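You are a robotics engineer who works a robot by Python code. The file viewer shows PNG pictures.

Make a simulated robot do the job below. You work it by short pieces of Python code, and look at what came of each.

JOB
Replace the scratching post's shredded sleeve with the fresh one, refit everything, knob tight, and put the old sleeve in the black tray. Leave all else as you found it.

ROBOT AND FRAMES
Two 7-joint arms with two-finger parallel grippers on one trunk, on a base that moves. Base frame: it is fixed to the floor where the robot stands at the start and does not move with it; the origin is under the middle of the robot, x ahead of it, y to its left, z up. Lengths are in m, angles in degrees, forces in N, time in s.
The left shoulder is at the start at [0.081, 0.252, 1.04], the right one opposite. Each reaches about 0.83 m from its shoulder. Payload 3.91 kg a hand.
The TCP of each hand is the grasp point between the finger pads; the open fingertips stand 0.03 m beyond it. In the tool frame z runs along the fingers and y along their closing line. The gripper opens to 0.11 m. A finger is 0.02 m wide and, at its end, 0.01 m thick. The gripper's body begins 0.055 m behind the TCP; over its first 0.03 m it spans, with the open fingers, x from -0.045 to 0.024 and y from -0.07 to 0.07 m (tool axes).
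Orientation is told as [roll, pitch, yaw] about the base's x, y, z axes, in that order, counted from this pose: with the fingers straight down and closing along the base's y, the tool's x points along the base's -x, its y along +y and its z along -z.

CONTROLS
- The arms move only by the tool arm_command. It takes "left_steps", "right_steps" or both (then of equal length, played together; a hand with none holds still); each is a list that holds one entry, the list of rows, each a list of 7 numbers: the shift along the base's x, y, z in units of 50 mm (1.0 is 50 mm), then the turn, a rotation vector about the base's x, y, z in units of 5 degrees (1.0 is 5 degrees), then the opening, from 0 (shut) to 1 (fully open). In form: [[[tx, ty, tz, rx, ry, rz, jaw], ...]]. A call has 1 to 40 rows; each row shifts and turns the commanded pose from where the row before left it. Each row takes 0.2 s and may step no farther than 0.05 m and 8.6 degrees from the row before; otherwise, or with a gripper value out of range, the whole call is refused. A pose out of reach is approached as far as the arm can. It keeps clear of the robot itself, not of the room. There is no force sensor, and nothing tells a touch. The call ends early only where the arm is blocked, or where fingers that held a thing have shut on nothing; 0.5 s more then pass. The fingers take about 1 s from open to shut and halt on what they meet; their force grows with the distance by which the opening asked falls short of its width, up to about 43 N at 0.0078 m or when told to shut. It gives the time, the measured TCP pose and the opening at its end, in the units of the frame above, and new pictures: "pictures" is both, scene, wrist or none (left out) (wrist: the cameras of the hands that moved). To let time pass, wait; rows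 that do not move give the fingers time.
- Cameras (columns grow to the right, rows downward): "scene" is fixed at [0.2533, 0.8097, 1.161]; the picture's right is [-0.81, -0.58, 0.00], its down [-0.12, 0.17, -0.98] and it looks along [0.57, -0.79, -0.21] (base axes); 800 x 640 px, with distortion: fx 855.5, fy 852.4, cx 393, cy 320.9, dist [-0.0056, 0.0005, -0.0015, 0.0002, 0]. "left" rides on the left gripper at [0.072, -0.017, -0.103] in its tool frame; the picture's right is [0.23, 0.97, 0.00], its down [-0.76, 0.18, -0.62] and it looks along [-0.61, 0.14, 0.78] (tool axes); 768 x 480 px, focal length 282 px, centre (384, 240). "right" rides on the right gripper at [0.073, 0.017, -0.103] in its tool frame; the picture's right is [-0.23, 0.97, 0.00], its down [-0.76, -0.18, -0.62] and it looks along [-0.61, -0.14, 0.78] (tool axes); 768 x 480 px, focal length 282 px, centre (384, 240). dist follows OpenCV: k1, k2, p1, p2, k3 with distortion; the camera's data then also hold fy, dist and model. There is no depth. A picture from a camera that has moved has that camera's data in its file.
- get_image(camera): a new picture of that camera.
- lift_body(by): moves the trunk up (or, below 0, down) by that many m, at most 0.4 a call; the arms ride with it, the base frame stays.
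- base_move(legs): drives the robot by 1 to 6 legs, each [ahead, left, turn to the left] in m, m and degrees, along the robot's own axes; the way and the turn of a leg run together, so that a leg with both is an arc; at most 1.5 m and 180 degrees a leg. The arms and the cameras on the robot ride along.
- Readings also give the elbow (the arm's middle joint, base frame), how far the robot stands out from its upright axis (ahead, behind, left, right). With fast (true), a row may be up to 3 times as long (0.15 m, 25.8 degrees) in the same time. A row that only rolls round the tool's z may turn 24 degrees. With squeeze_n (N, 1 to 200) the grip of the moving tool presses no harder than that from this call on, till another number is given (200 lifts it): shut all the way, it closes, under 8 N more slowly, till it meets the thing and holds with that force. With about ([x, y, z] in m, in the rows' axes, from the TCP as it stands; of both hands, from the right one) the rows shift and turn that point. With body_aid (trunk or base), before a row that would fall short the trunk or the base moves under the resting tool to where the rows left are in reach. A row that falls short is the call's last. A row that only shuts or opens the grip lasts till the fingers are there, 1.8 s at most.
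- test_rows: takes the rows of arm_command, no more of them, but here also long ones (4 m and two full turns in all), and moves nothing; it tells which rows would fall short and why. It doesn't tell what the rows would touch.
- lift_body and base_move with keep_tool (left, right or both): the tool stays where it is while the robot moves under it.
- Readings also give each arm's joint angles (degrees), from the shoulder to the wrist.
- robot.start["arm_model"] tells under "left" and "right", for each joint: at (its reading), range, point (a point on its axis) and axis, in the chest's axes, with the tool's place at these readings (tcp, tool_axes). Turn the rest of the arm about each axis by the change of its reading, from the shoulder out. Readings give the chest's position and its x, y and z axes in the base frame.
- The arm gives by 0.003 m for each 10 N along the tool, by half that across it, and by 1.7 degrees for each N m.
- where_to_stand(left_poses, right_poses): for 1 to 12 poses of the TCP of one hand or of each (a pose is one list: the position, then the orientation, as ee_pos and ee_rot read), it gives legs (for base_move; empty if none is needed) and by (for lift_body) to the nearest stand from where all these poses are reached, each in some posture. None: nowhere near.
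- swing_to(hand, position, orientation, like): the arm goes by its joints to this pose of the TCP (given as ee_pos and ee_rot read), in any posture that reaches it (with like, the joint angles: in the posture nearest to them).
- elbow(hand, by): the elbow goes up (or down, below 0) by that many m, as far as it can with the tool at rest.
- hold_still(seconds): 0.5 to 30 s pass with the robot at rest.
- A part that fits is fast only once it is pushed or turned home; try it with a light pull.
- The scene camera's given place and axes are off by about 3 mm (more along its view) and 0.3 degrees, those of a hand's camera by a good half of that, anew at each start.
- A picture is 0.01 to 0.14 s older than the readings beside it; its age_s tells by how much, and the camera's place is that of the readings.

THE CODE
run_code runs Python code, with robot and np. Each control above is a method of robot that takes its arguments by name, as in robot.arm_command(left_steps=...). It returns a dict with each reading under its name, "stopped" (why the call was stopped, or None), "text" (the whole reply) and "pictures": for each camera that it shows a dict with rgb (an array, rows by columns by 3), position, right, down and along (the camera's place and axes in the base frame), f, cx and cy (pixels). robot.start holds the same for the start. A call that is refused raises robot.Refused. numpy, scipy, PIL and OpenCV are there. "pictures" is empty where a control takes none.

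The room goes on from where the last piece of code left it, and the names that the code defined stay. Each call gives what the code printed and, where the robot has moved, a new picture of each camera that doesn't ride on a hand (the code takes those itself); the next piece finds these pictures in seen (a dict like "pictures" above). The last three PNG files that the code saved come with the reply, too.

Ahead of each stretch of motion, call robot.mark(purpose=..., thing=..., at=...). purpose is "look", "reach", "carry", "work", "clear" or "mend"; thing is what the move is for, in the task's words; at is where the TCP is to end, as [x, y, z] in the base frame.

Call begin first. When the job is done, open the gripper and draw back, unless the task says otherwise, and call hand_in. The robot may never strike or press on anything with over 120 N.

Request:
begin()

```text
The code runs in /workdir/runs/start0.
t: 0.0
left_ee_pos: [0.5278, 0.269, 1.0083]
left_ee_rot: [0.0, 0.0, 0.0]
left_opening: 0.1101
left_joint angles: [127.1, 45.4, -67.1, 95.7, -84.6, 114.9, -127.9]
left_elbow: [0.3333, 0.4709, 1.0678]
right_ee_pos: [0.2954, -0.0464, 1.0685]
right_ee_rot: [-0.1, 0.1, 0.0]
right_opening: 0.1099
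right_joint angles: [133.6, 12.2, -54.8, 120.9, -60.0, 115.2, -61.3]
right_elbow: [0.404, -0.2961, 1.1171]
trunk travel left (down, up): [-0.301, 0.213]
robot x, y, heading: [0.0012, -0.0007, 0.2]
stands out: [0.579, 0.315, 0.547, 0.373]
chest position: [0.064, 0.0002, 1.051]
chest axes: [[0.8333, 0.0, -0.5528], [0.0, 1.0, 0.0], [0.5528, 0.0, 0.8333]]
at 0 s; pictures: scene
```

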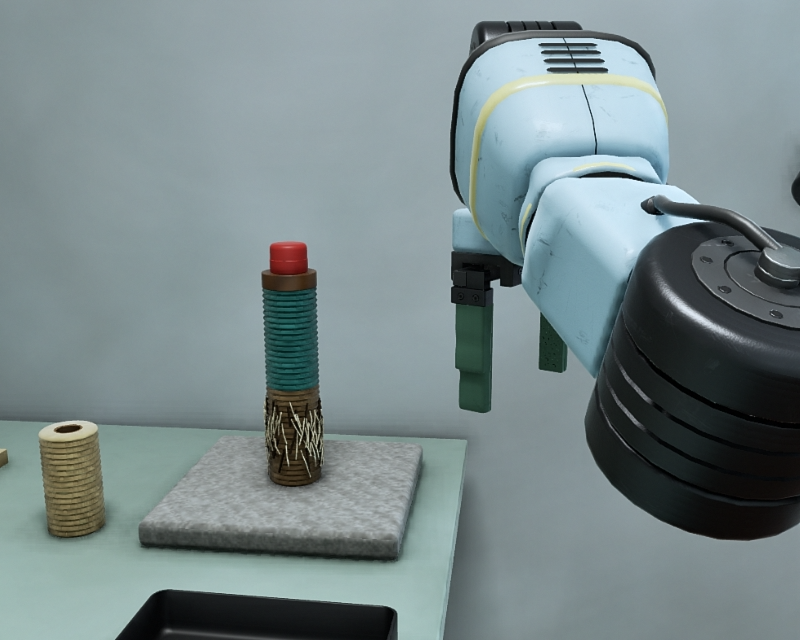

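```python
from PIL import Image
import json
print({k:(v if k not in('pictures',) else list(v)) for k,v in robot.start.items()})
def save(p,name,scale=1):
    im=Image.fromarray(np.asarray(p['rgb']).astype(np.uint8))
    if scale!=1: im=im.resize((int(im.width*scale),int(im.height*scale)),Image.LANCZOS)
    im.save(name)
P0={}
for c in ['scene','left','right']:
    r=robot.get_image(camera=c)
    p=r['pictures'][c]; P0[c]=p
    print(c,{k:v for k,v in p.items() if k!='rgb'})
    save(p,c+'0.png',1.5)
```

```text
{'stopped': None, 'text': 't: 0.0\nleft_ee_pos: [0.5278, 0.269, 1.0083]\nleft_ee_rot: [0.0, 0.0, 0.0]\nleft_opening: 0.1101\nleft_joint angles: [127.1, 45.4, -67.1, 95.7, -84.6, 114.9, -127.9]\nleft_elbow: [0.3333, 0.4709, 1.0678]\nright_ee_pos: [0.2954, -0.0464, 1.0685]\nright_ee_rot: [-0.1, 0.1, 0.0]\nright_opening: 0.1099\nright_joint angles: [133.6, 12.2, -54.8, 120.9, -60.0, 115.2, -61.3]\nright_elbow: [0.404, -0.2961, 1.1171]\ntrunk travel left (down, up): [-0.301, 0.213]\nrobot x, y, heading: [0.0012, -0.0007, 0.2]\nstands out: [0.579, 0.315, 0.547, 0.373]\nchest position: [0.064, 0.0002, 1.051]\nchest axes: [[0.8333, 0.0, -0.5528], [0.0, 1.0, 0.0], [0.5528, 0.0, 0.8333]]', 't': 0.0, 'left_ee_pos': [0.5278, 0.269, 1.0083], 'left_ee_rot': [0.0, 0.0, 0.0], 'left_opening': 0.1101, 'left_joint angles': [127.1, 45.4, -67.1, 95.7, -84.6, 114.9, -127.9], 'left_elbow': [0.3333, 0.4709, 1.0678], 'right_ee_pos': [0.2954, -0.0464, 1.0685], 'right_ee_rot': [-0.1, 0.1, 0.0], 'right_opening': 0.1099, 'right_joint angles': [133.6, 12.2, -54.8, 120.9, -60.0, 115.2, -61.3], 'right_elbow': [0.404, -0.2961, 1.1171], 'trunk travel left (down, up)': [-0.301, 0.213], 'robot x, y, heading': [0.0012, -0.0007, 0.2], 'stands out': [0.579, 0.315, 0.547, 0.373], 'chest position': [0.064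, 0.0002, 1.051], 'chest axes': [[0.8333, 0.0, -0.5528], [0.0, 1.0, 0.0], [0.5528, 0.0, 0.8333]], 'pictures': ['scene', 'right', 'left'], 'arm_model': {'left': {'at': [127.06, 45.4, -67.14, 95.74, -84.57, 114.91, -127.92], 'range': [[-66.0, 170.0], [-23.0, 147.0], [-147.0, 147.0], [2.0, 144.0], [-164.0, 164.0], [-115.0, 115.0], [-172.0, 172.0]], 'point': [[0.02, 0.182, 0.0], [0.02, 0.252, 0.0], [0.0759, 0.3231, 0.0422], [0.2151, 0.4696, 0.162], [0.2555, 0.4186, 0.2416], [0.304, 0.2692, 0.3793], [0.3344, 0.2692, 0.3335]], 'axis': [[0.0, -1.0, 0.0], [-0.6027, 0.0, 0.798], [-0.5603, -0.7121, -0.4231], [0.7761, -0.2727, -0.5686], [-0.232, 0.715, -0.6595], [0.6572, 0.6151, 0.4356], [-0.5527, 0.0003, 0.8334]], 'slides': [False, False, False, False, False, False, False], 'tcp': [0.409, 0.2692, 0.221], 'tool_axes': [[-0.8334, -0.0006, -0.5527], [-0.0003, 1.0, -0.0006], [0.5527, -0.0003, -0.8334]]}, 'right': {'at': [133.55, 12.16, -54.82, 120.95, -60.03, 115.16, -61.29], 'range': [[-66.0, 170.0], [-23.0, 147.0], [-147.0, 147.0], [2.0, 144.0], [-164.0, 164.0], [-115.0, 115.0], [-172.0, 172.0]], 'point': [[0.02, -0.182, 0.0], [0.02, -0.252, 0.0], [0.0907, -0.273, 0.0672], [0.2476, -0.2981, 0.2402], [0.2029, -0.2132, 0.277], [0.078, -0.0474, 0.3007], [0.1084, -0.0474, 0.2549]], 'axis': [[0.0, -1.0, 0.0], [0.689, 0.0, -0.7248], [0.7085, -0.2106, 0.6736], [-0.6511, -0.5633, 0.5088], [-0.5978, 0.7935, 0.1135], [-0.7303, -0.4808, -0.4852], [0.5533, 0.0001, -0.833]], 'slides': [False, False, False, False, False, False, False], 'tcp': [0.1831, -0.0474, 0.1424], 'tool_axes': [[-0.833, -0.0006, -0.5533], [-0.0006, 1.0, -0.0002], [0.5533, 0.0001, -0.833]]}}}
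scene {'position': array([0.2533, 0.8097, 1.161 ]), 'right': array([-0.812 , -0.5837,  0.    ]), 'down': array([-0.1236,  0.1719, -0.9773]), 'along': array([ 0.5705, -0.7936, -0.2117]), 'f': 855.5, 'cx': 393.0, 'cy': 320.9, 'fy': 852.4, 'dist': array([-0.0056,  0.0005, -0.0015,  0.0002,  0.    ]), 'model': 'radial', 'age_s': 0.061}
left {'position': array([0.455 , 0.2521, 1.1123]), 'right': array([-2.287e-01,  9.735e-01,  4.000e-04]), 'down': array([0.7623, 0.1789, 0.6221]), 'along': array([ 0.6055,  0.1426, -0.783 ]), 'f': 281.9, 'cx': 384.0, 'cy': 240.0, 'age_s': 0.071}
right {'position': array([ 0.2222, -0.0314,  1.1717]), 'right': array([ 2.254e-01,  9.743e-01, -6.000e-04]), 'down': array([ 0.762 , -0.1759,  0.6233]), 'along': array([ 0.6071, -0.1409, -0.782 ]), 'f': 281.9, 'cx': 384.0, 'cy': 240.0, 'age_s': 0.084}
at 0 s; pictures: scene0.png, left0.png, right0.png
```

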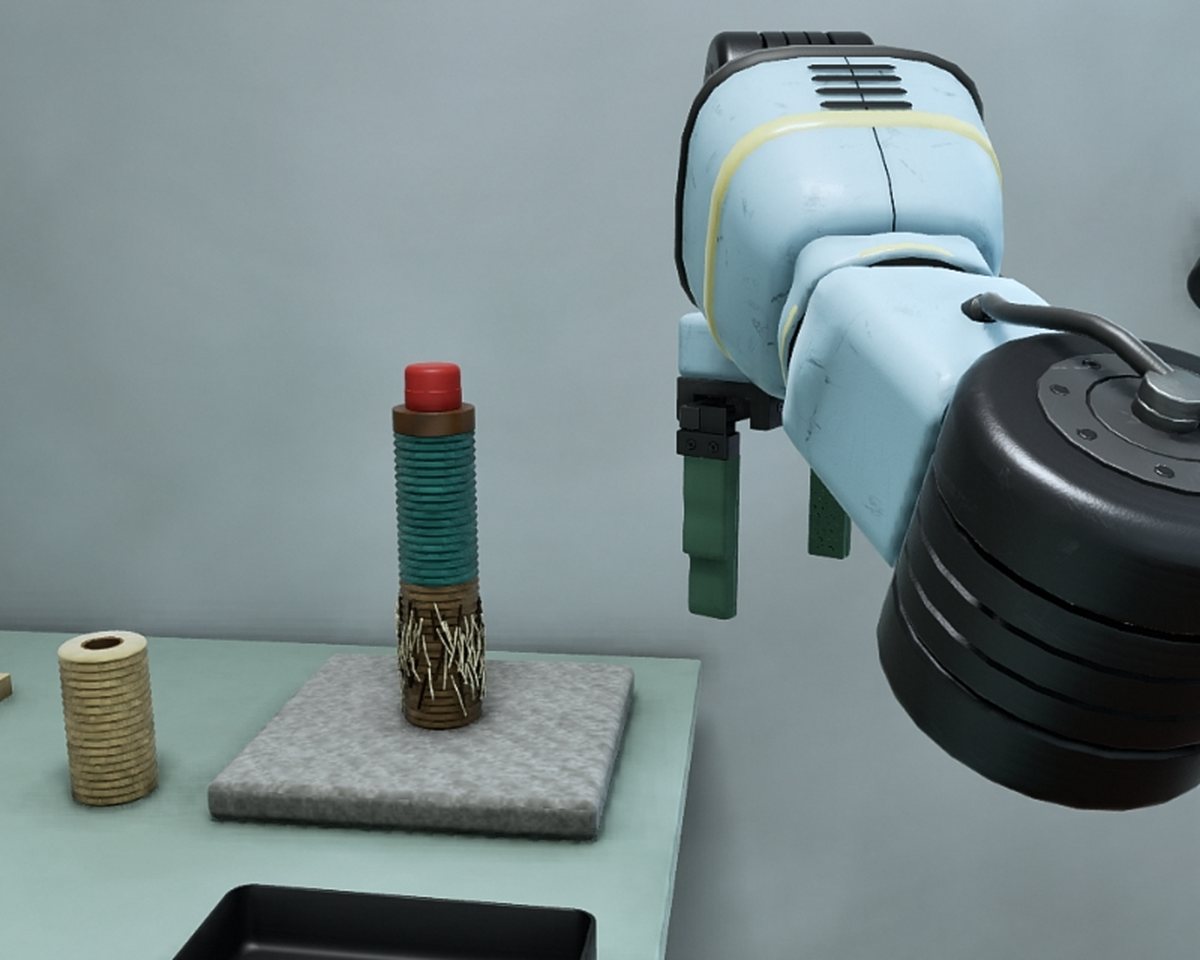

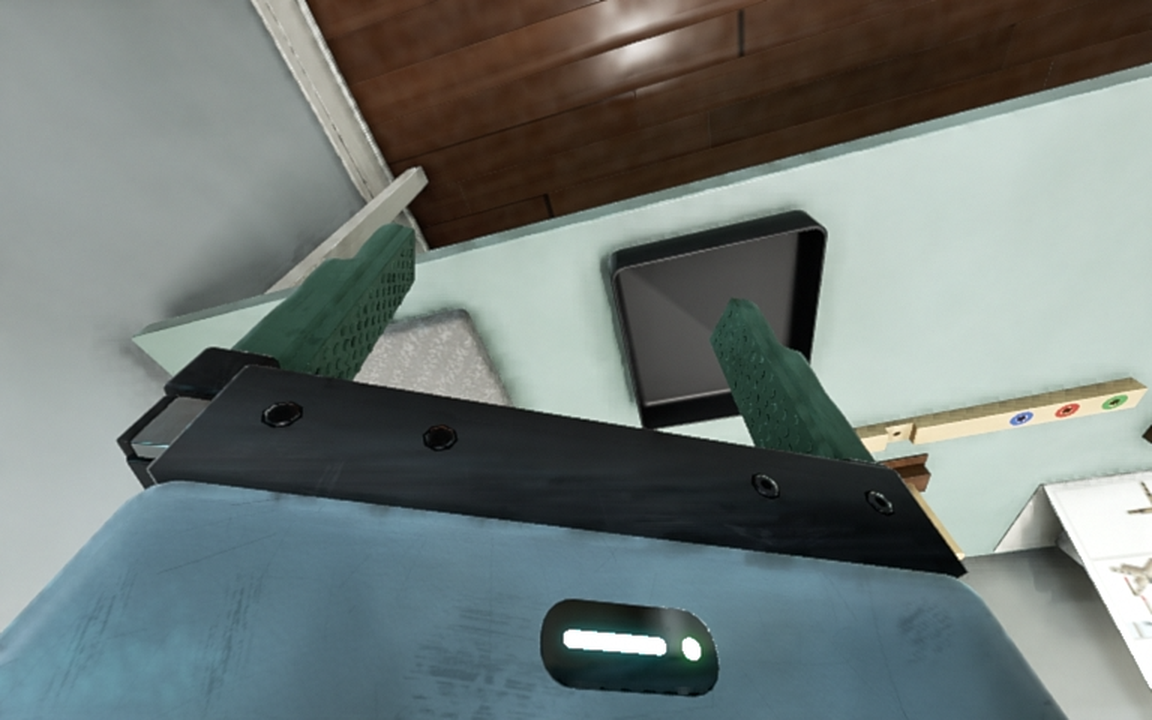

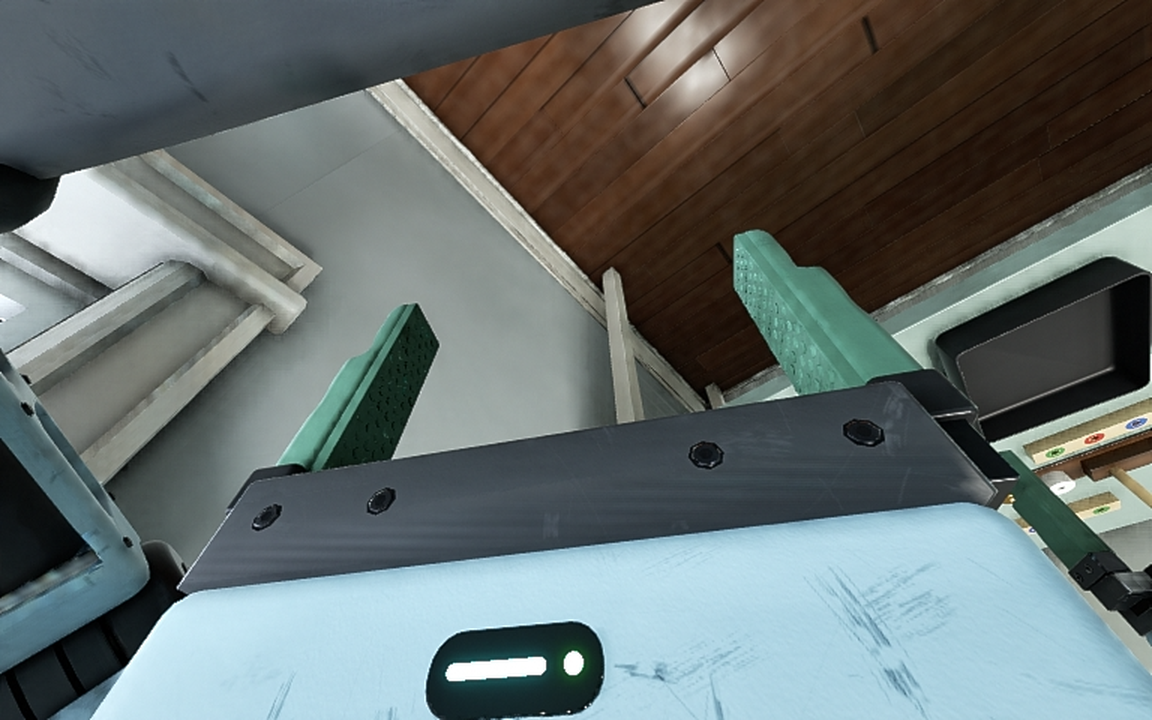

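```python
import cv2
def ray(p,u,v):
    if 'dist' in p and p.get('dist') is not None:
        K=np.array([[p['f'],0,p['cx']],[0,p.get('fy',p['f']),p['cy']],[0,0,1]])
        x,y=cv2.undistortPoints(np.array([[[u,v]]],float),K,np.array(p['dist'],float))[0,0]
    else:
        x=(u-p['cx'])/p['f'];y=(v-p['cy'])/p['f']
    d=np.array(p['along'])+x*np.array(p['right'])+y*np.array(p['down'])
    return np.array(p['position'],float),d/np.linalg.norm(d)
def proj(p,X):
    X=np.atleast_2d(np.array(X,float))-np.array(p['position'])
    c=np.stack([X@np.array(p['right']),X@np.array(p['down']),X@np.array(p['along'])],1)
    if 'dist' in p and p.get('dist') is not None:
        K=np.array([[p['f'],0,p['cx']],[0,p.get('fy',p['f']),p['cy']],[0,0,1]])
        o=cv2.projectPoints(c,np.zeros(3),np.zeros(3),K,np.array(p['dist'],float))[0][:,0]
    else:
        o=np.stack([p['cx']+p['f']*c[:,0]/c[:,2],p['cy']+p['f']*c[:,1]/c[:,2]],1)
    return o if len(o)>1 else o[0]
def onz(p,u,v,z):
    o,d=ray(p,u,v); return o+d*(z-o[2])/d[2]
def tri(*obs):
    A=np.zeros((3,3));b=np.zeros(3);R=[]
    for p,u,v in obs:
        o,d=ray(p,u,v);M=np.eye(3)-np.outer(d,d);A+=M;b+=M@o;R.append((o,M))
    X=np.linalg.solve(A,b)
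    return X,[float(np.linalg.norm(M@(X-o))) for o,M in R]
def crop(p,box,name,s=4,grid=20):
    from PIL import ImageDraw
    im=Image.fromarray(np.asarray(p['rgb']).astype(np.uint8)).crop(box)
    im=im.resize((im.width*s,im.height*s),Image.BICUBIC)
    d=ImageDraw.Draw(im)
    if grid:
        for u in range((box[0]//grid+1)*grid,box[2],grid):
            x=(u-box[0]+.5)*s; d.line([(x,0),(x,8)],fill=(255,255,0)); d.text((x+2,8),str(u),fill=(255,255,0))
        for v in range((box[1]//grid+1)*grid,box[3],grid):
            y=(v-box[1]+.5)*s; d.line([(0,y),(8,y)],fill=(255,255,0)); d.text((10,y-5),str(v),fill=(255,255,0))
    if name: im.save(name)
    return im
np.set_printoptions(precision=4,suppress=True)
S=P0['scene'];L=P0['left'];R_=P0['right']
print('table corner',tri((S,467,440),(L,133/1.5,338/1.5)))
print('base corner',tri((S,398,543),(L,466/1.5,314/1.5)))
crop(S,(220,225,370,500),'a.png',4)
crop(S,(0,400,480,640),'b.png',3)
crop(L,(200,100,600,320),'c.png',3)
```

```text
table corner (array([ 0.8051, -0.1308,  0.7606]), [0.0021452137784996233, 0.002145213778499782])
base corner (array([0.6823, 0.2021, 0.7833]), [0.001918786190136361, 0.0019187861901363745])
at 0 s; pictures: a.png, b.png, c.png
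```

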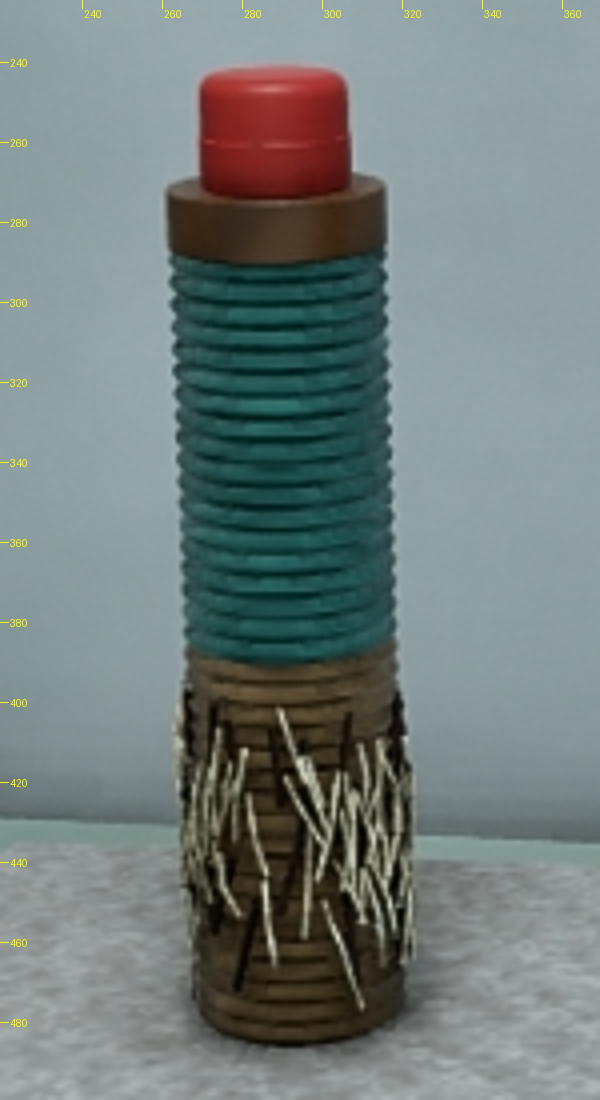

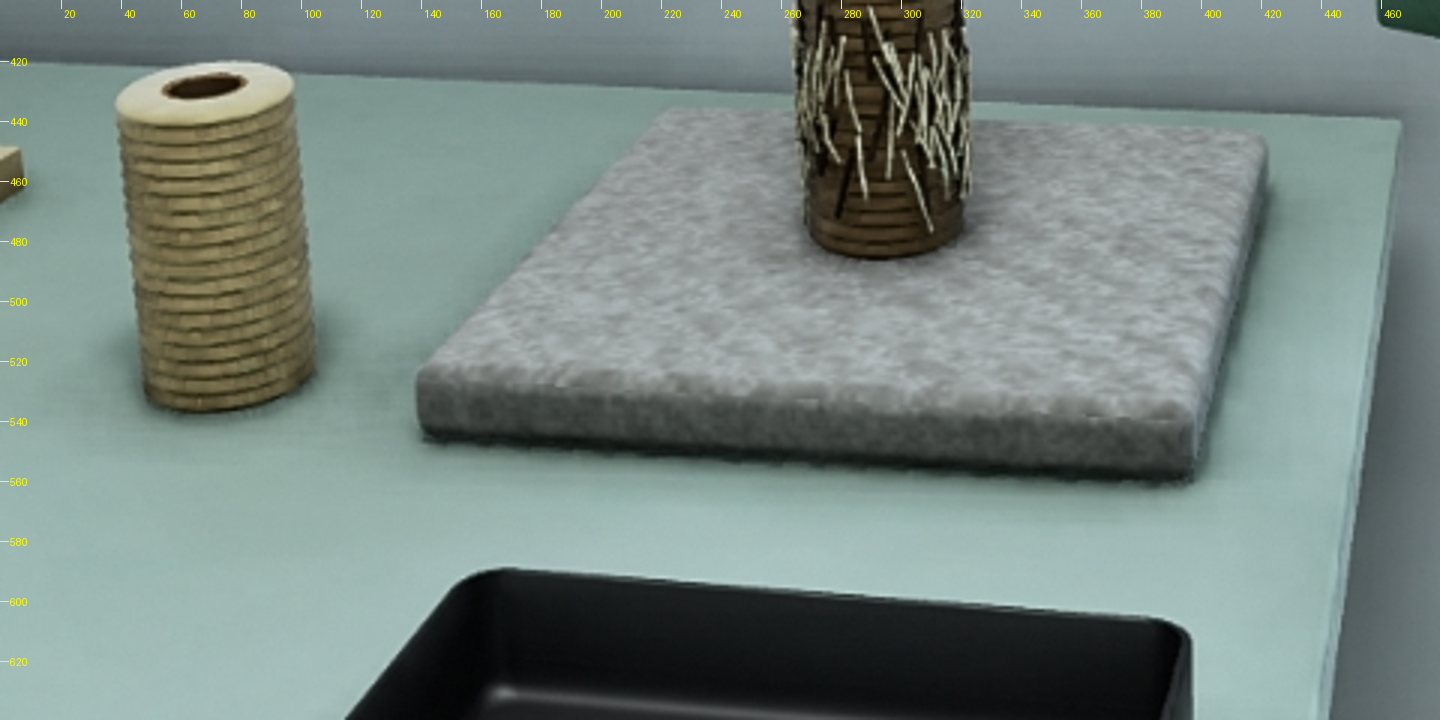

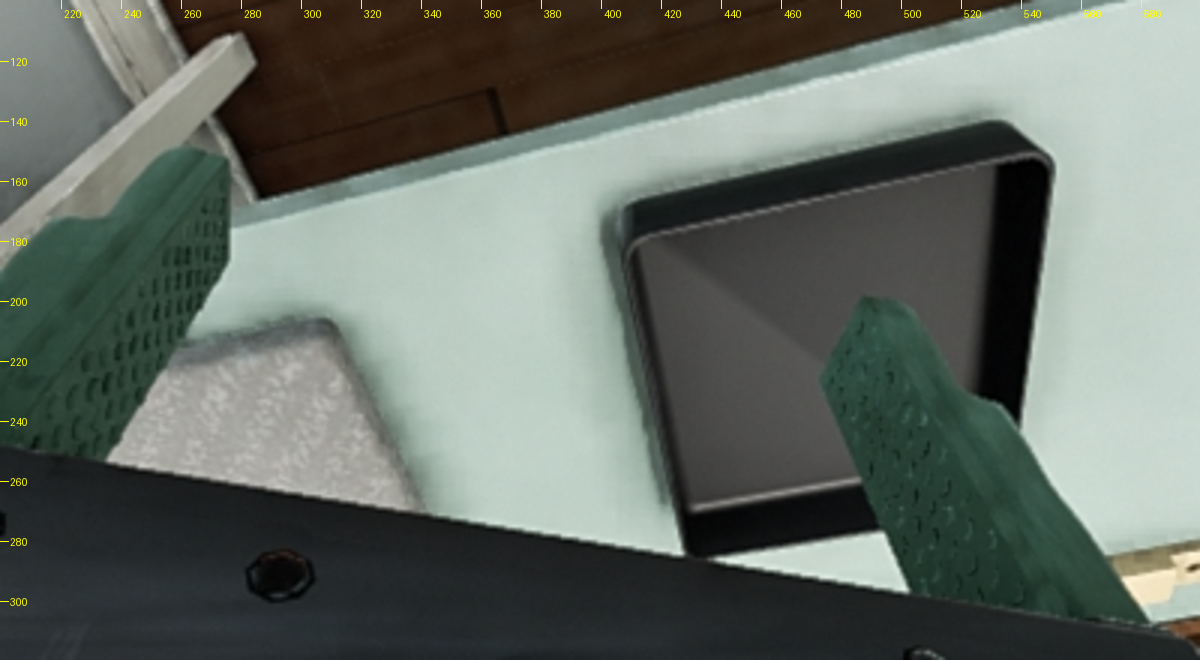

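```python
zt=0.762
print('table edge S',onz(S,467,440,zt),onz(S,441,639,zt),'far edge',onz(S,0,421,zt))
print('table edge L',onz(L,133/1.5,338/1.5,zt),onz(L,300,171,zt),onz(L,560,106,zt),onz(L,767,52,zt))
for n,uv in dict(b1=(397,560),b2=(140,546)).items(): print(n,onz(S,*uv,zt))
for n,uv in dict(b1=(398,540),b2=(138,525),b3=(222,435),b4=(423,444)).items(): print(n,onz(S,*uv,zt+0.02))
print('post front',onz(S,294,485.5,zt+.02),'fresh front',onz(S,72,536.5,zt))
print('tray c1',tri((S,395,607),(L,409,181)),'c2',tri((S,159,590),(L,428,284)))
for uv in [(409,181),(428,284),(549,151),(535,268)]: print(onz(L,*uv,0.8))
for uv in [(575,293),(762,255),(762,270),(620,305),(645,371),(700,323)]: print(uv,onz(L,*uv,zt))
# top-down mosaics
def ortho(p,z,x0=0.3,x1=1.4,y0=-0.3,y1=1.1,res=0.0015):
    xs=np.arange(x1,x0,-res);ys=np.arange(y1,y0,-res)
    X,Y=np.meshgrid(xs,ys,indexing='ij')
    Pts=np.stack([X.ravel(),Y.ravel(),np.full(X.size,z)],1)
    uv=proj(p,Pts).astype(np.float32)
    dep=(Pts-p['position'])@p['along']; uv[dep<0.01]=-1
    im=cv2.remap(np.asarray(p['rgb']).astype(np.uint8),uv[:,0].reshape(X.shape),uv[:,1].reshape(X.shape),cv2.INTER_LINEAR)
    st=0.1 if x1-x0>0.3 else 0.02
    for x in np.arange(np.ceil(x0/st)*st,x1,st):
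        r=int(round((x1-x)/res)); cv2.line(im,(0,r),(12,r),(255,255,0),1); cv2.putText(im,'%.2f'%x,(14,r+4),0,0.35,(255,255,0))
        for y in np.arange(np.ceil(y0/st)*st,y1,st):
            cv2.circle(im,(int(round((y1-y)/res)),r),1,(255,0,0),-1)
    for y in np.arange(np.ceil(y0/st)*st,y1,st):
        c=int(round((y1-y)/res)); cv2.line(im,(c,0),(c,12),(255,255,0),1); cv2.putText(im,'%.2f'%y,(c-12,24),0,0.35,(255,255,0))
    return im
Image.fromarray(ortho(S,zt)).save('a.png');Image.fromarray(ortho(L,zt)).save('b.png');Image.fromarray(ortho(R_,zt)).save('c.png')
```

```text
table edge S [ 0.8064 -0.1296  0.762 ] [0.5841 0.283  0.762 ] far edge [1.3876 0.1939 0.762 ]
table edge L [ 0.8009 -0.1286  0.762 ] [0.6374 0.1805 0.762 ] [0.4876 0.4682 0.762 ] [0.3925 0.6459 0.762 ]
b1 [0.6898 0.196  0.762 ]
b2 [0.9134 0.3219 0.762 ]
b1 [0.6901 0.1939 0.782 ]
b2 [0.9185 0.3188 0.782 ]
b3 [1.0455 0.0867 0.782 ]
b4 [ 0.8161 -0.0378  0.782 ]
post front [0.8593 0.1544 0.782 ] fresh front [0.9863 0.3493 0.762 ]
tray c1 (array([0.6026, 0.3183, 0.8002]), [0.0019885067286391526, 0.001988506728639355]) c2 (array([0.7793, 0.4035, 0.7938]), [0.0031260326320696375, 0.0031260326320698075])
[0.6006 0.3176 0.8   ]
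[0.7686 0.3989 0.8   ]
[0.5287 0.4613 0.8   ]
[0.697  0.5474 0.8   ]
(575, 293) [0.7675 0.6919 0.762 ]
(762, 255) [0.6137 0.9334 0.762 ]
(762, 270) [0.6408 0.9696 0.762 ]
(620, 305) [0.7782 0.7995 0.762 ]
(645, 371) [0.9859 1.0521 0.762 ]
(700, 323) [0.7902 1.004  0.762 ]
at 0 s; pictures: a.png, b.png, c.png
```

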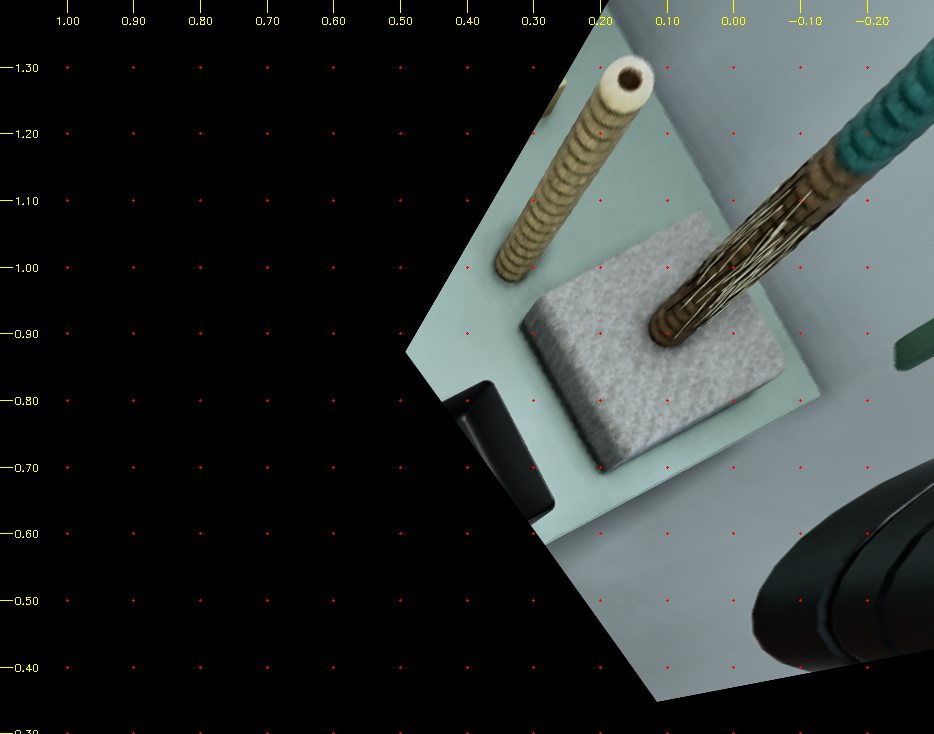

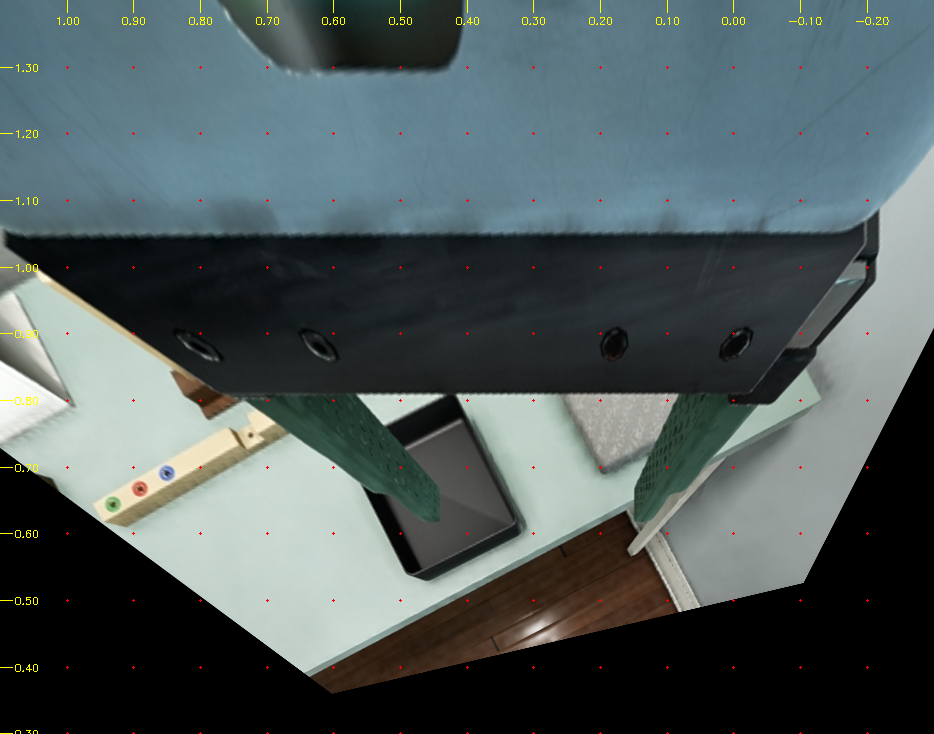

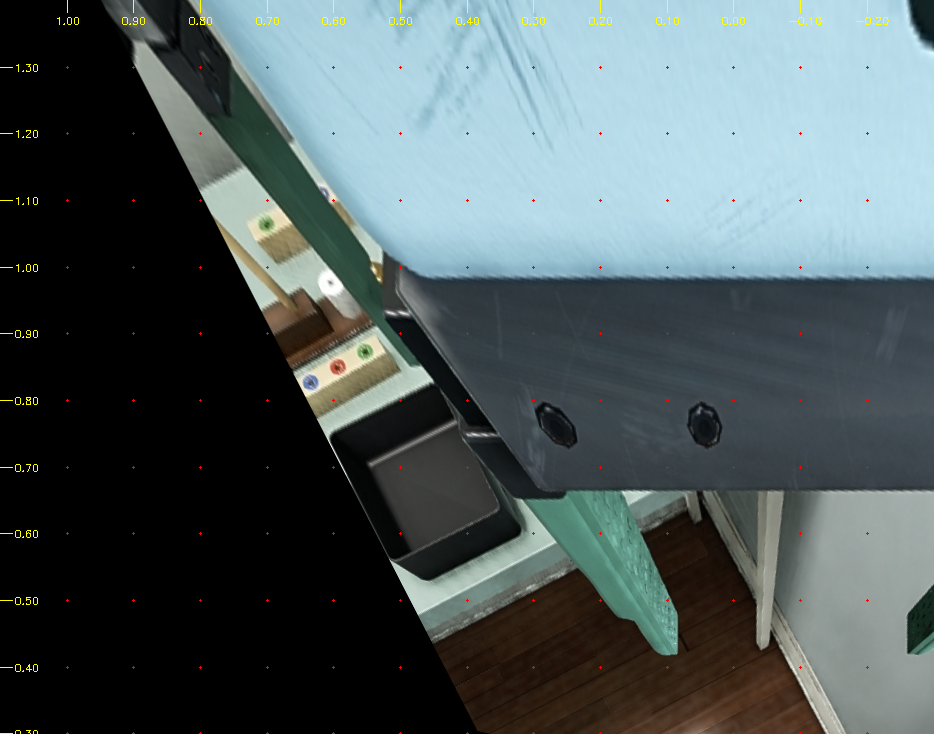

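```python
th=np.radians(28.4);U=np.array([np.cos(th),np.sin(th),0]);V=np.array([-np.sin(th),np.cos(th),0]);Z=np.array([0,0,1.])
uvz=lambda X:np.array([np.dot(X,U),np.dot(X,V),X[2]])
xyz=lambda u,v,z:u*U+v*V+z*Z
for uv in [(305,0),(390,165),(428,248)]: print('wall foot L',uvz(onz(L,uv[0]/1.5,uv[1]/1.5,0)))
for uv in [(403,80),(603,290)]: print('wall foot R',uvz(onz(R_,uv[0]/1.5,uv[1]/1.5,0)))
print('leg',uvz(tri((L,420/1.5,172/1.5),(R_,611/1.5,270/1.5))[0]))
def onv(p,u,v,vv):
    o,d=ray(p,u,v); return o+d*(vv-o@V)/(d@V)
for uv in [(322,268),(305,305),(280,333),(165,150),(100,480),(265,308)]: print('window',uvz(onv(R_,uv[0]/1.5,uv[1]/1.5,-0.53)))
c=np.mean([onz(S,*uv,zt+0.02) for uv in [(398,540),(138,525),(222,435),(423,444)]],0);print('base centre',c,uvz(c))
o,d=ray(S,294,485.5);f=onz(S,294,485.5,zt+.02);dh=np.array([d[0],d[1],0]);dh/=np.linalg.norm(dh)
post=f+dh*0.028;print('post',post,uvz(post))
def zat(p,u,v,X,off=0):
    o,d=ray(p,u,v);h=np.linalg.norm((np.array(X)-o)[:2])+off;return o+d*h/np.linalg.norm(d[:2])
for n,uv,off in [('old top',(292,389.5),-.028),('teal top',(289,289.5),-.028),('cap top',(289,275),-.028),('knob top',(288,242.5),0),('knob L',(269,258),0),('knob R',(307,258),0),('cap L',(261,280),0),('cap R',(316,280),0),('teal L',(263.5,340),0),('teal R',(317.5,340),0)]:
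    print(n,zat(S,*uv,post,off))
print(robot.where_to_stand(right_poses=[[post[0],post[1],1.035,0,0,0],[post[0],post[1],1.10,0,0,0]],left_poses=[[post[0],post[1],0.85,0,-70,-20],[post[0],post[1],1.13,0,-70,-20],[1.01,0.335,0.83,0,-70,-10]]))
```

```text
wall foot L [ 0.3416 -0.5084  0.    ]
wall foot L [ 0.6623 -0.5065  0.    ]
wall foot L [ 0.8823 -0.518   0.    ]
wall foot R [-0.008  -0.5031  0.    ]
wall foot R [ 0.7261 -0.5029  0.    ]
leg [ 0.6981 -0.4483 -0.018 ]
window [ 0.1498 -0.53    0.6869]
window [ 0.1645 -0.53    0.7574]
window [ 0.1658 -0.53    0.8115]
window [-0.0291 -0.53    0.6825]
window [ 0.1491 -0.53    1.0009]
window [ 0.1401 -0.53    0.7937]
base centre [0.8676 0.1404 0.782 ] [ 0.8299 -0.2891  0.782 ]
post [0.8783 0.1339 0.782 ] [ 0.8363 -0.3     0.782 ]
old top [0.8589 0.154  0.8931]
teal top [0.8591 0.1542 1.003 ]
cap top [0.8588 0.154  1.0185]
knob top [0.8779 0.1335 1.0493]
knob L [0.893  0.1477 1.0329]
knob R [0.8632 0.1202 1.0322]
cap L [0.8996 0.1542 1.0092]
cap R [0.8563 0.1141 1.008 ]
teal L [0.8992 0.1538 0.9425]
teal R [0.856  0.1139 0.9408]
{'stopped': None, 'text': 'legs: [[0.375, 0.225, 0.0]]\nby: 0.1', 'legs': [[0.375, 0.225, 0.0]], 'by': 0.1, 'pictures': {}}
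at 0 s; pictures: scene
```

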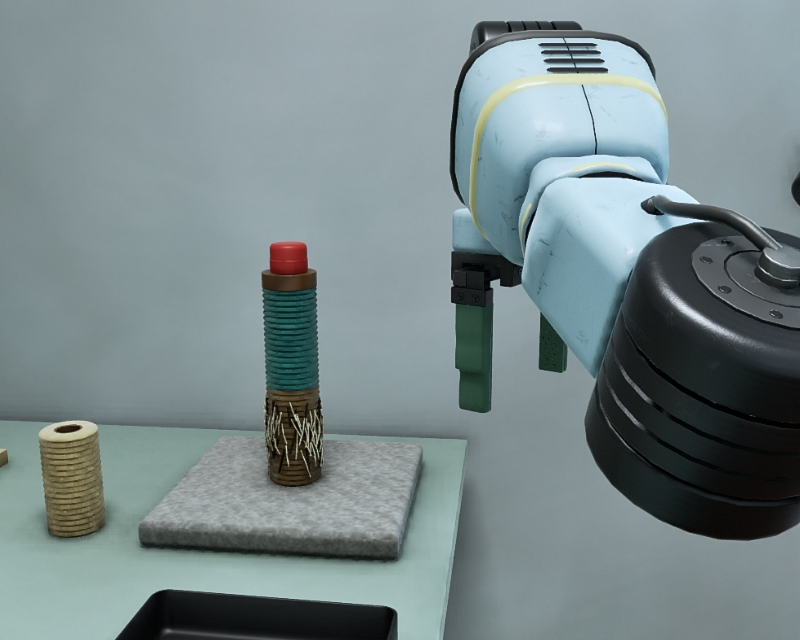

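```python
from scipy.spatial.transform import Rotation as Rot
from scipy.optimize import least_squares
AM=robot.start['arm_model']
R0=np.diag([-1.,1,-1])
def Rof(rpy): return Rot.from_euler('xyz',rpy,degrees=True).as_matrix()@R0
def rpyof(R): return Rot.from_matrix(R@R0.T).as_euler('xyz',degrees=True)
def fk(h,q):
    m=AM[h];R=np.eye(3);t=np.zeros(3);pts=[]
    for i in range(7):
        p=np.array(m['point'][i]);a=np.array(m['axis'][i]);a=a/np.linalg.norm(a)
        pts.append(R@p+t)
        Ri=Rot.from_rotvec(a*np.radians(q[i]-m['at'][i])).as_matrix()
        t=R@(p-Ri@p)+t;R=R@Ri
    return R@np.array(m['tcp'])+t,R@np.array(m['tool_axes']).T,np.array(pts)
def chest(r): return np.array(r['chest position']),np.array(r['chest axes']).T
def fkw(h,q,ch):
    p,R,pts=fk(h,q);return ch[1]@p+ch[0],ch[1]@R,pts@ch[1].T+ch[0]
def ik(h,pos,R,ch,q0,w=2e-5):
    rg=np.array(AM[h]['range']);q0=np.clip(np.array(q0,float),rg[:,0]+.01,rg[:,1]-.01)
    def f(q):
        p,Rr,_=fkw(h,q,ch)
        return np.r_[p-pos,0.2*Rot.from_matrix(Rr@R.T).as_rotvec(),w*(q-q0)]
    s=least_squares(f,q0,bounds=(rg[:,0],rg[:,1]),x_scale=30)
    return s.x,np.linalg.norm(s.fun[:6]),fkw(h,s.x,ch)[2]
st=robot.start
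for h in['left','right']:
    p,R,pts=fkw(h,st[h+'_joint angles'],chest(st));print(h,p,rpyof(R));print(pts)
for uv in [(40,115),(240,58),(440,0),(600,0),(767,0)]: print(uv,onz(R_,*uv,0),onz(R_,*uv,0.25),onz(R_,*uv,1.0))
print(robot.where_to_stand(right_poses=[[post[0],post[1],1.035,0,0,0],[post[0],post[1],1.08,0,0,0]]))
print(robot.where_to_stand(left_poses=[[post[0],post[1],1.035,0,0,0],[post[0],post[1],1.08,0,0,0]]))
print(robot.where_to_stand(left_poses=[[post[0],post[1],0.85,0,-70,-20],[post[0],post[1],1.13,0,-70,-20],[1.01,0.335,0.83,0,-70,-10]]))
print(robot.where_to_stand(right_poses=[[post[0],post[1],0.85,0,-70,28],[post[0],post[1],1.13,0,-70,28]]))
print(robot.test_rows(right_steps=[[[4,0,0,0,0,0,1]]]))
```

```text
left [0.5272 0.2695 1.0096] [-0.0508 -0.0772  0.1009]
[[0.0807 0.1822 1.0399]
 [0.0807 0.2522 1.0399]
 [0.1506 0.3233 1.0443]
 [0.3328 0.4698 1.0673]
 [0.4104 0.4189 1.1114]
 [0.527  0.2696 1.1996]
 [0.5271 0.2696 1.1446]]
right [ 0.2955 -0.0474  1.0689] [-0.0013 -0.0548 -0.0178]
[[ 0.0807 -0.1818  1.0399]
 [ 0.0807 -0.2518  1.0399]
 [ 0.1767 -0.2729  1.0569]
 [ 0.403  -0.2981  1.1146]
 [ 0.3862 -0.2133  1.17  ]
 [ 0.2954 -0.0474  1.2589]
 [ 0.2954 -0.0474  1.2039]]
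(40, 115) [ 0.2157 -1.4182  0.    ] [ 0.2171 -1.1223  0.25  ] [ 0.2213 -0.2346  1.    ]
(240, 58) [ 0.2222 -0.5509  0.    ] [ 0.2222 -0.4401  0.25  ] [ 0.2222 -0.1075  1.    ]
(440, 0) [0.225  0.1493 0.    ] [0.2244 0.1107 0.25  ] [ 0.2226 -0.0049  1.    ]
(600, 0) [0.3392 0.6426 0.    ] [0.3142 0.4988 0.25  ] [0.2393 0.0674 1.    ]
(767, 0) [0.4582 1.1573 0.    ] [0.4079 0.9037 0.25  ] [0.2568 0.1428 1.    ]
{'stopped': None, 'text': 'legs: [[0.375, 0.225, 0.0]]\nby: 0.0', 'legs': [[0.375, 0.225, 0.0]], 'by': 0.0, 'pictures': {}}
{'stopped': None, 'text': 'legs: [[0.375, 0.0, 0.0]]\nby: 0.0', 'legs': [[0.375, 0.0, 0.0]], 'by': 0.0, 'pictures': {}}
{'stopped': None, 'text': 'legs: [[0.225, 0.075, 0.0]]\nby: -0.1', 'legs': [[0.225, 0.075, 0.0]], 'by': -0.1, 'pictures': {}}
{'stopped': None, 'text': 'legs: [[0.225, 0.075, 0.0]]\nby: 0.0', 'legs': [[0.225, 0.075, 0.0]], 'by': 0.0, 'pictures': {}}
{'stopped': None, 'text': 'every row is in reach', 'every row is in reach': '', 'pictures': {}}
at 0 s; pictures: scene
```

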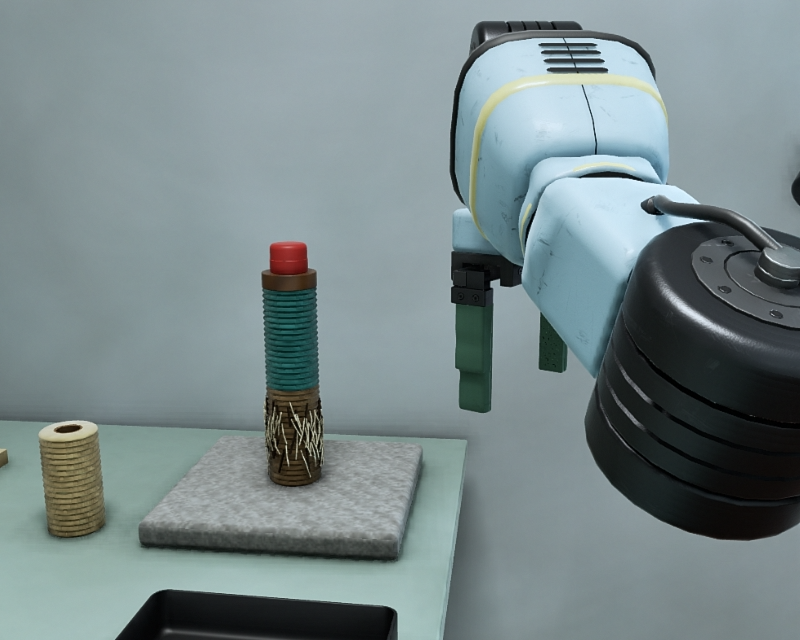

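```python
crop(R_,(600,160,768,440),'a.png',4)
crop(L,(540,220,768,480),'b.png',4)
crop(R_,(340,130,600,300),'c.png',4)
```

```text
at 0 s; pictures: a.png, b.png, c.png
```

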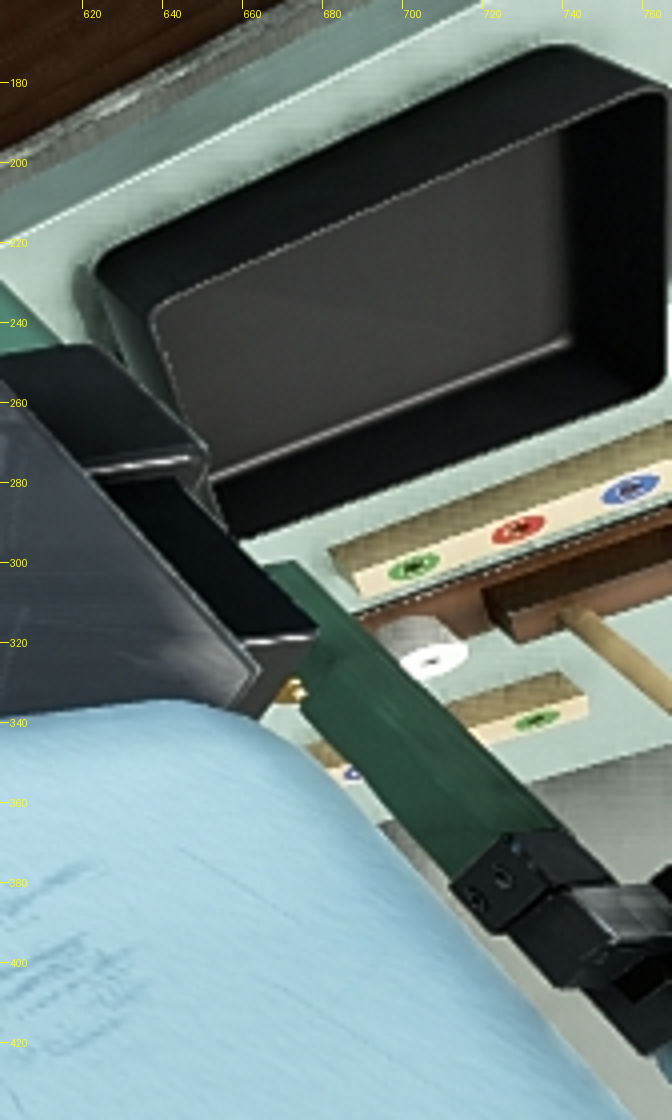

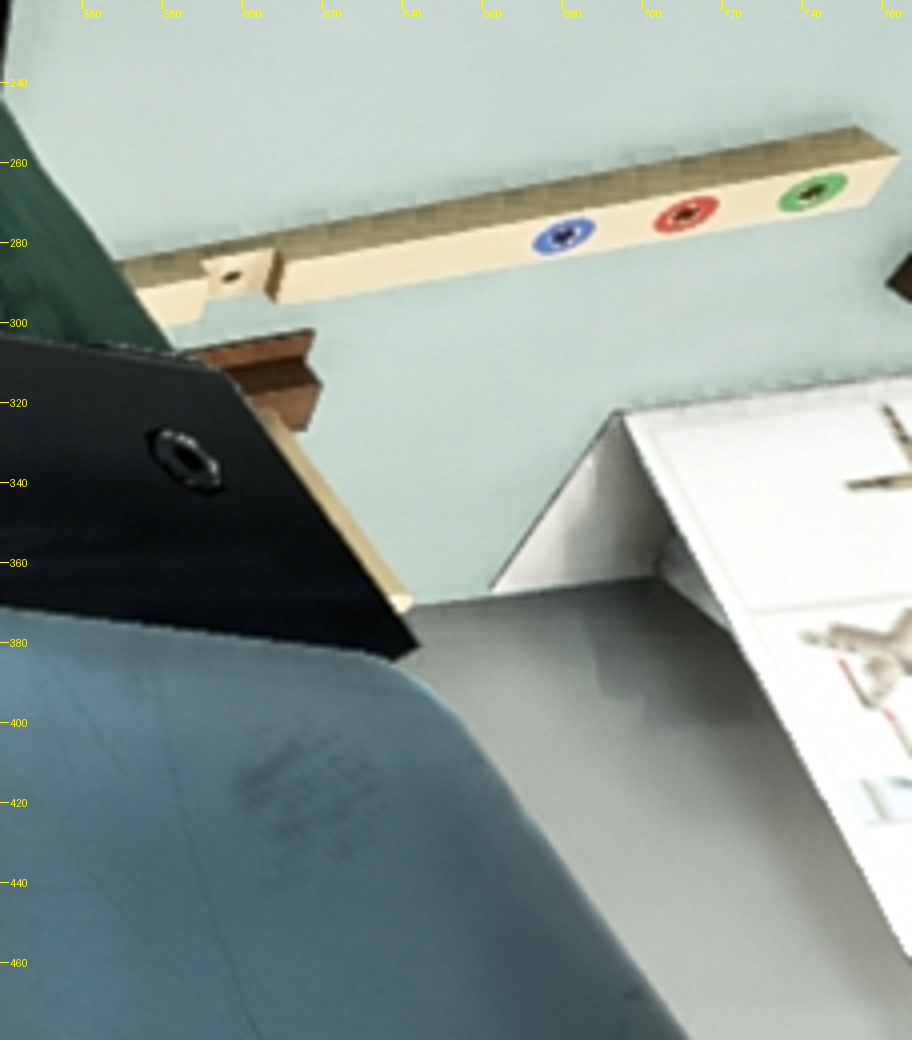

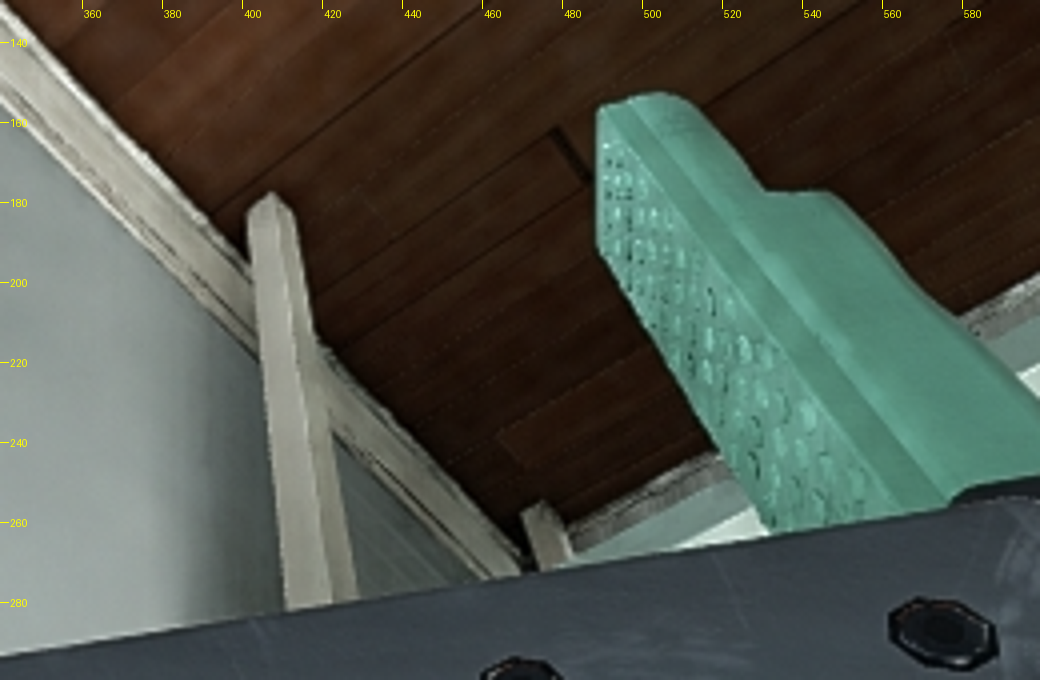

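```python
def show(r):
    global cur
    cur=r
    print('t',r['t'],'stopped',r['stopped'])
    for h in['left','right']:
        print(h,r[h+'_ee_pos'],r[h+'_ee_rot'],'open',r[h+'_opening'],'q',r[h+'_joint angles'],'elbow uvz',uvz(r[h+'_elbow']))
    print('chest',r['chest position'],r['chest axes'][0],'base',r['robot x, y, heading'],r['stands out'],r['trunk travel left (down, up)'])
robot.mark(purpose='reach',thing='knob',at=[0.877,0.135,1.045])
r=robot.base_move(legs=[[0.27,0.237,0]]);show(r)
if r['stopped'] is None:
    r=robot.lift_body(by=0.15);show(r)
def pics(cs=('left','right')):
    return {c:robot.get_image(camera=c)['pictures'][c] for c in cs}
P1=pics(('scene','left','right'));save(P1['left'],'a.png',1.5);save(P1['right'],'b.png',1.5)
```

```text
t 2.8 stopped None
left [0.8018, 0.5057, 1.0099] [0.0, 0.0, -0.1] open 0.1101 q [127.1, 45.4, -67.1, 95.7, -84.6, 114.9, -127.9] elbow uvz [0.875  0.3337 1.0673]
right [0.5683, 0.1915, 1.068] [-0.1, 0.0, -0.1] open 0.1099 q [133.6, 12.1, -54.8, 120.9, -60.0, 115.2, -61.3] elbow uvz [ 0.5657 -0.3721  1.112 ]
chest [0.3375, 0.2393, 1.051] [0.8337, -0.0024, -0.5523] base [0.2752, 0.2408, 0.3] [0.578, 0.316, 0.547, 0.373] [-0.301, 0.213]
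t 5.2 stopped None
left [0.8037, 0.5062, 1.1577] [0.1, 0.1, 0.0] open 0.1101 q [113.6, 41.1, -67.1, 87.0, -88.9, 115.2, -133.4] elbow uvz [0.8475 0.3256 1.2184]
right [0.5703, 0.1903, 1.2185] [-0.1, 0.1, 0.0] open 0.1099 q [120.7, 14.6, -57.8, 116.8, -63.6, 115.2, -69.2] elbow uvz [ 0.5334 -0.368   1.2632]
chest [0.3039, 0.2401, 1.1992] [0.9356, -0.003, -0.3531] base [0.2756, 0.2412, 0.3] [0.582, 0.28, 0.528, 0.382] [-0.451, 0.063]
at 5 s; pictures: scene, a.png, b.png
```

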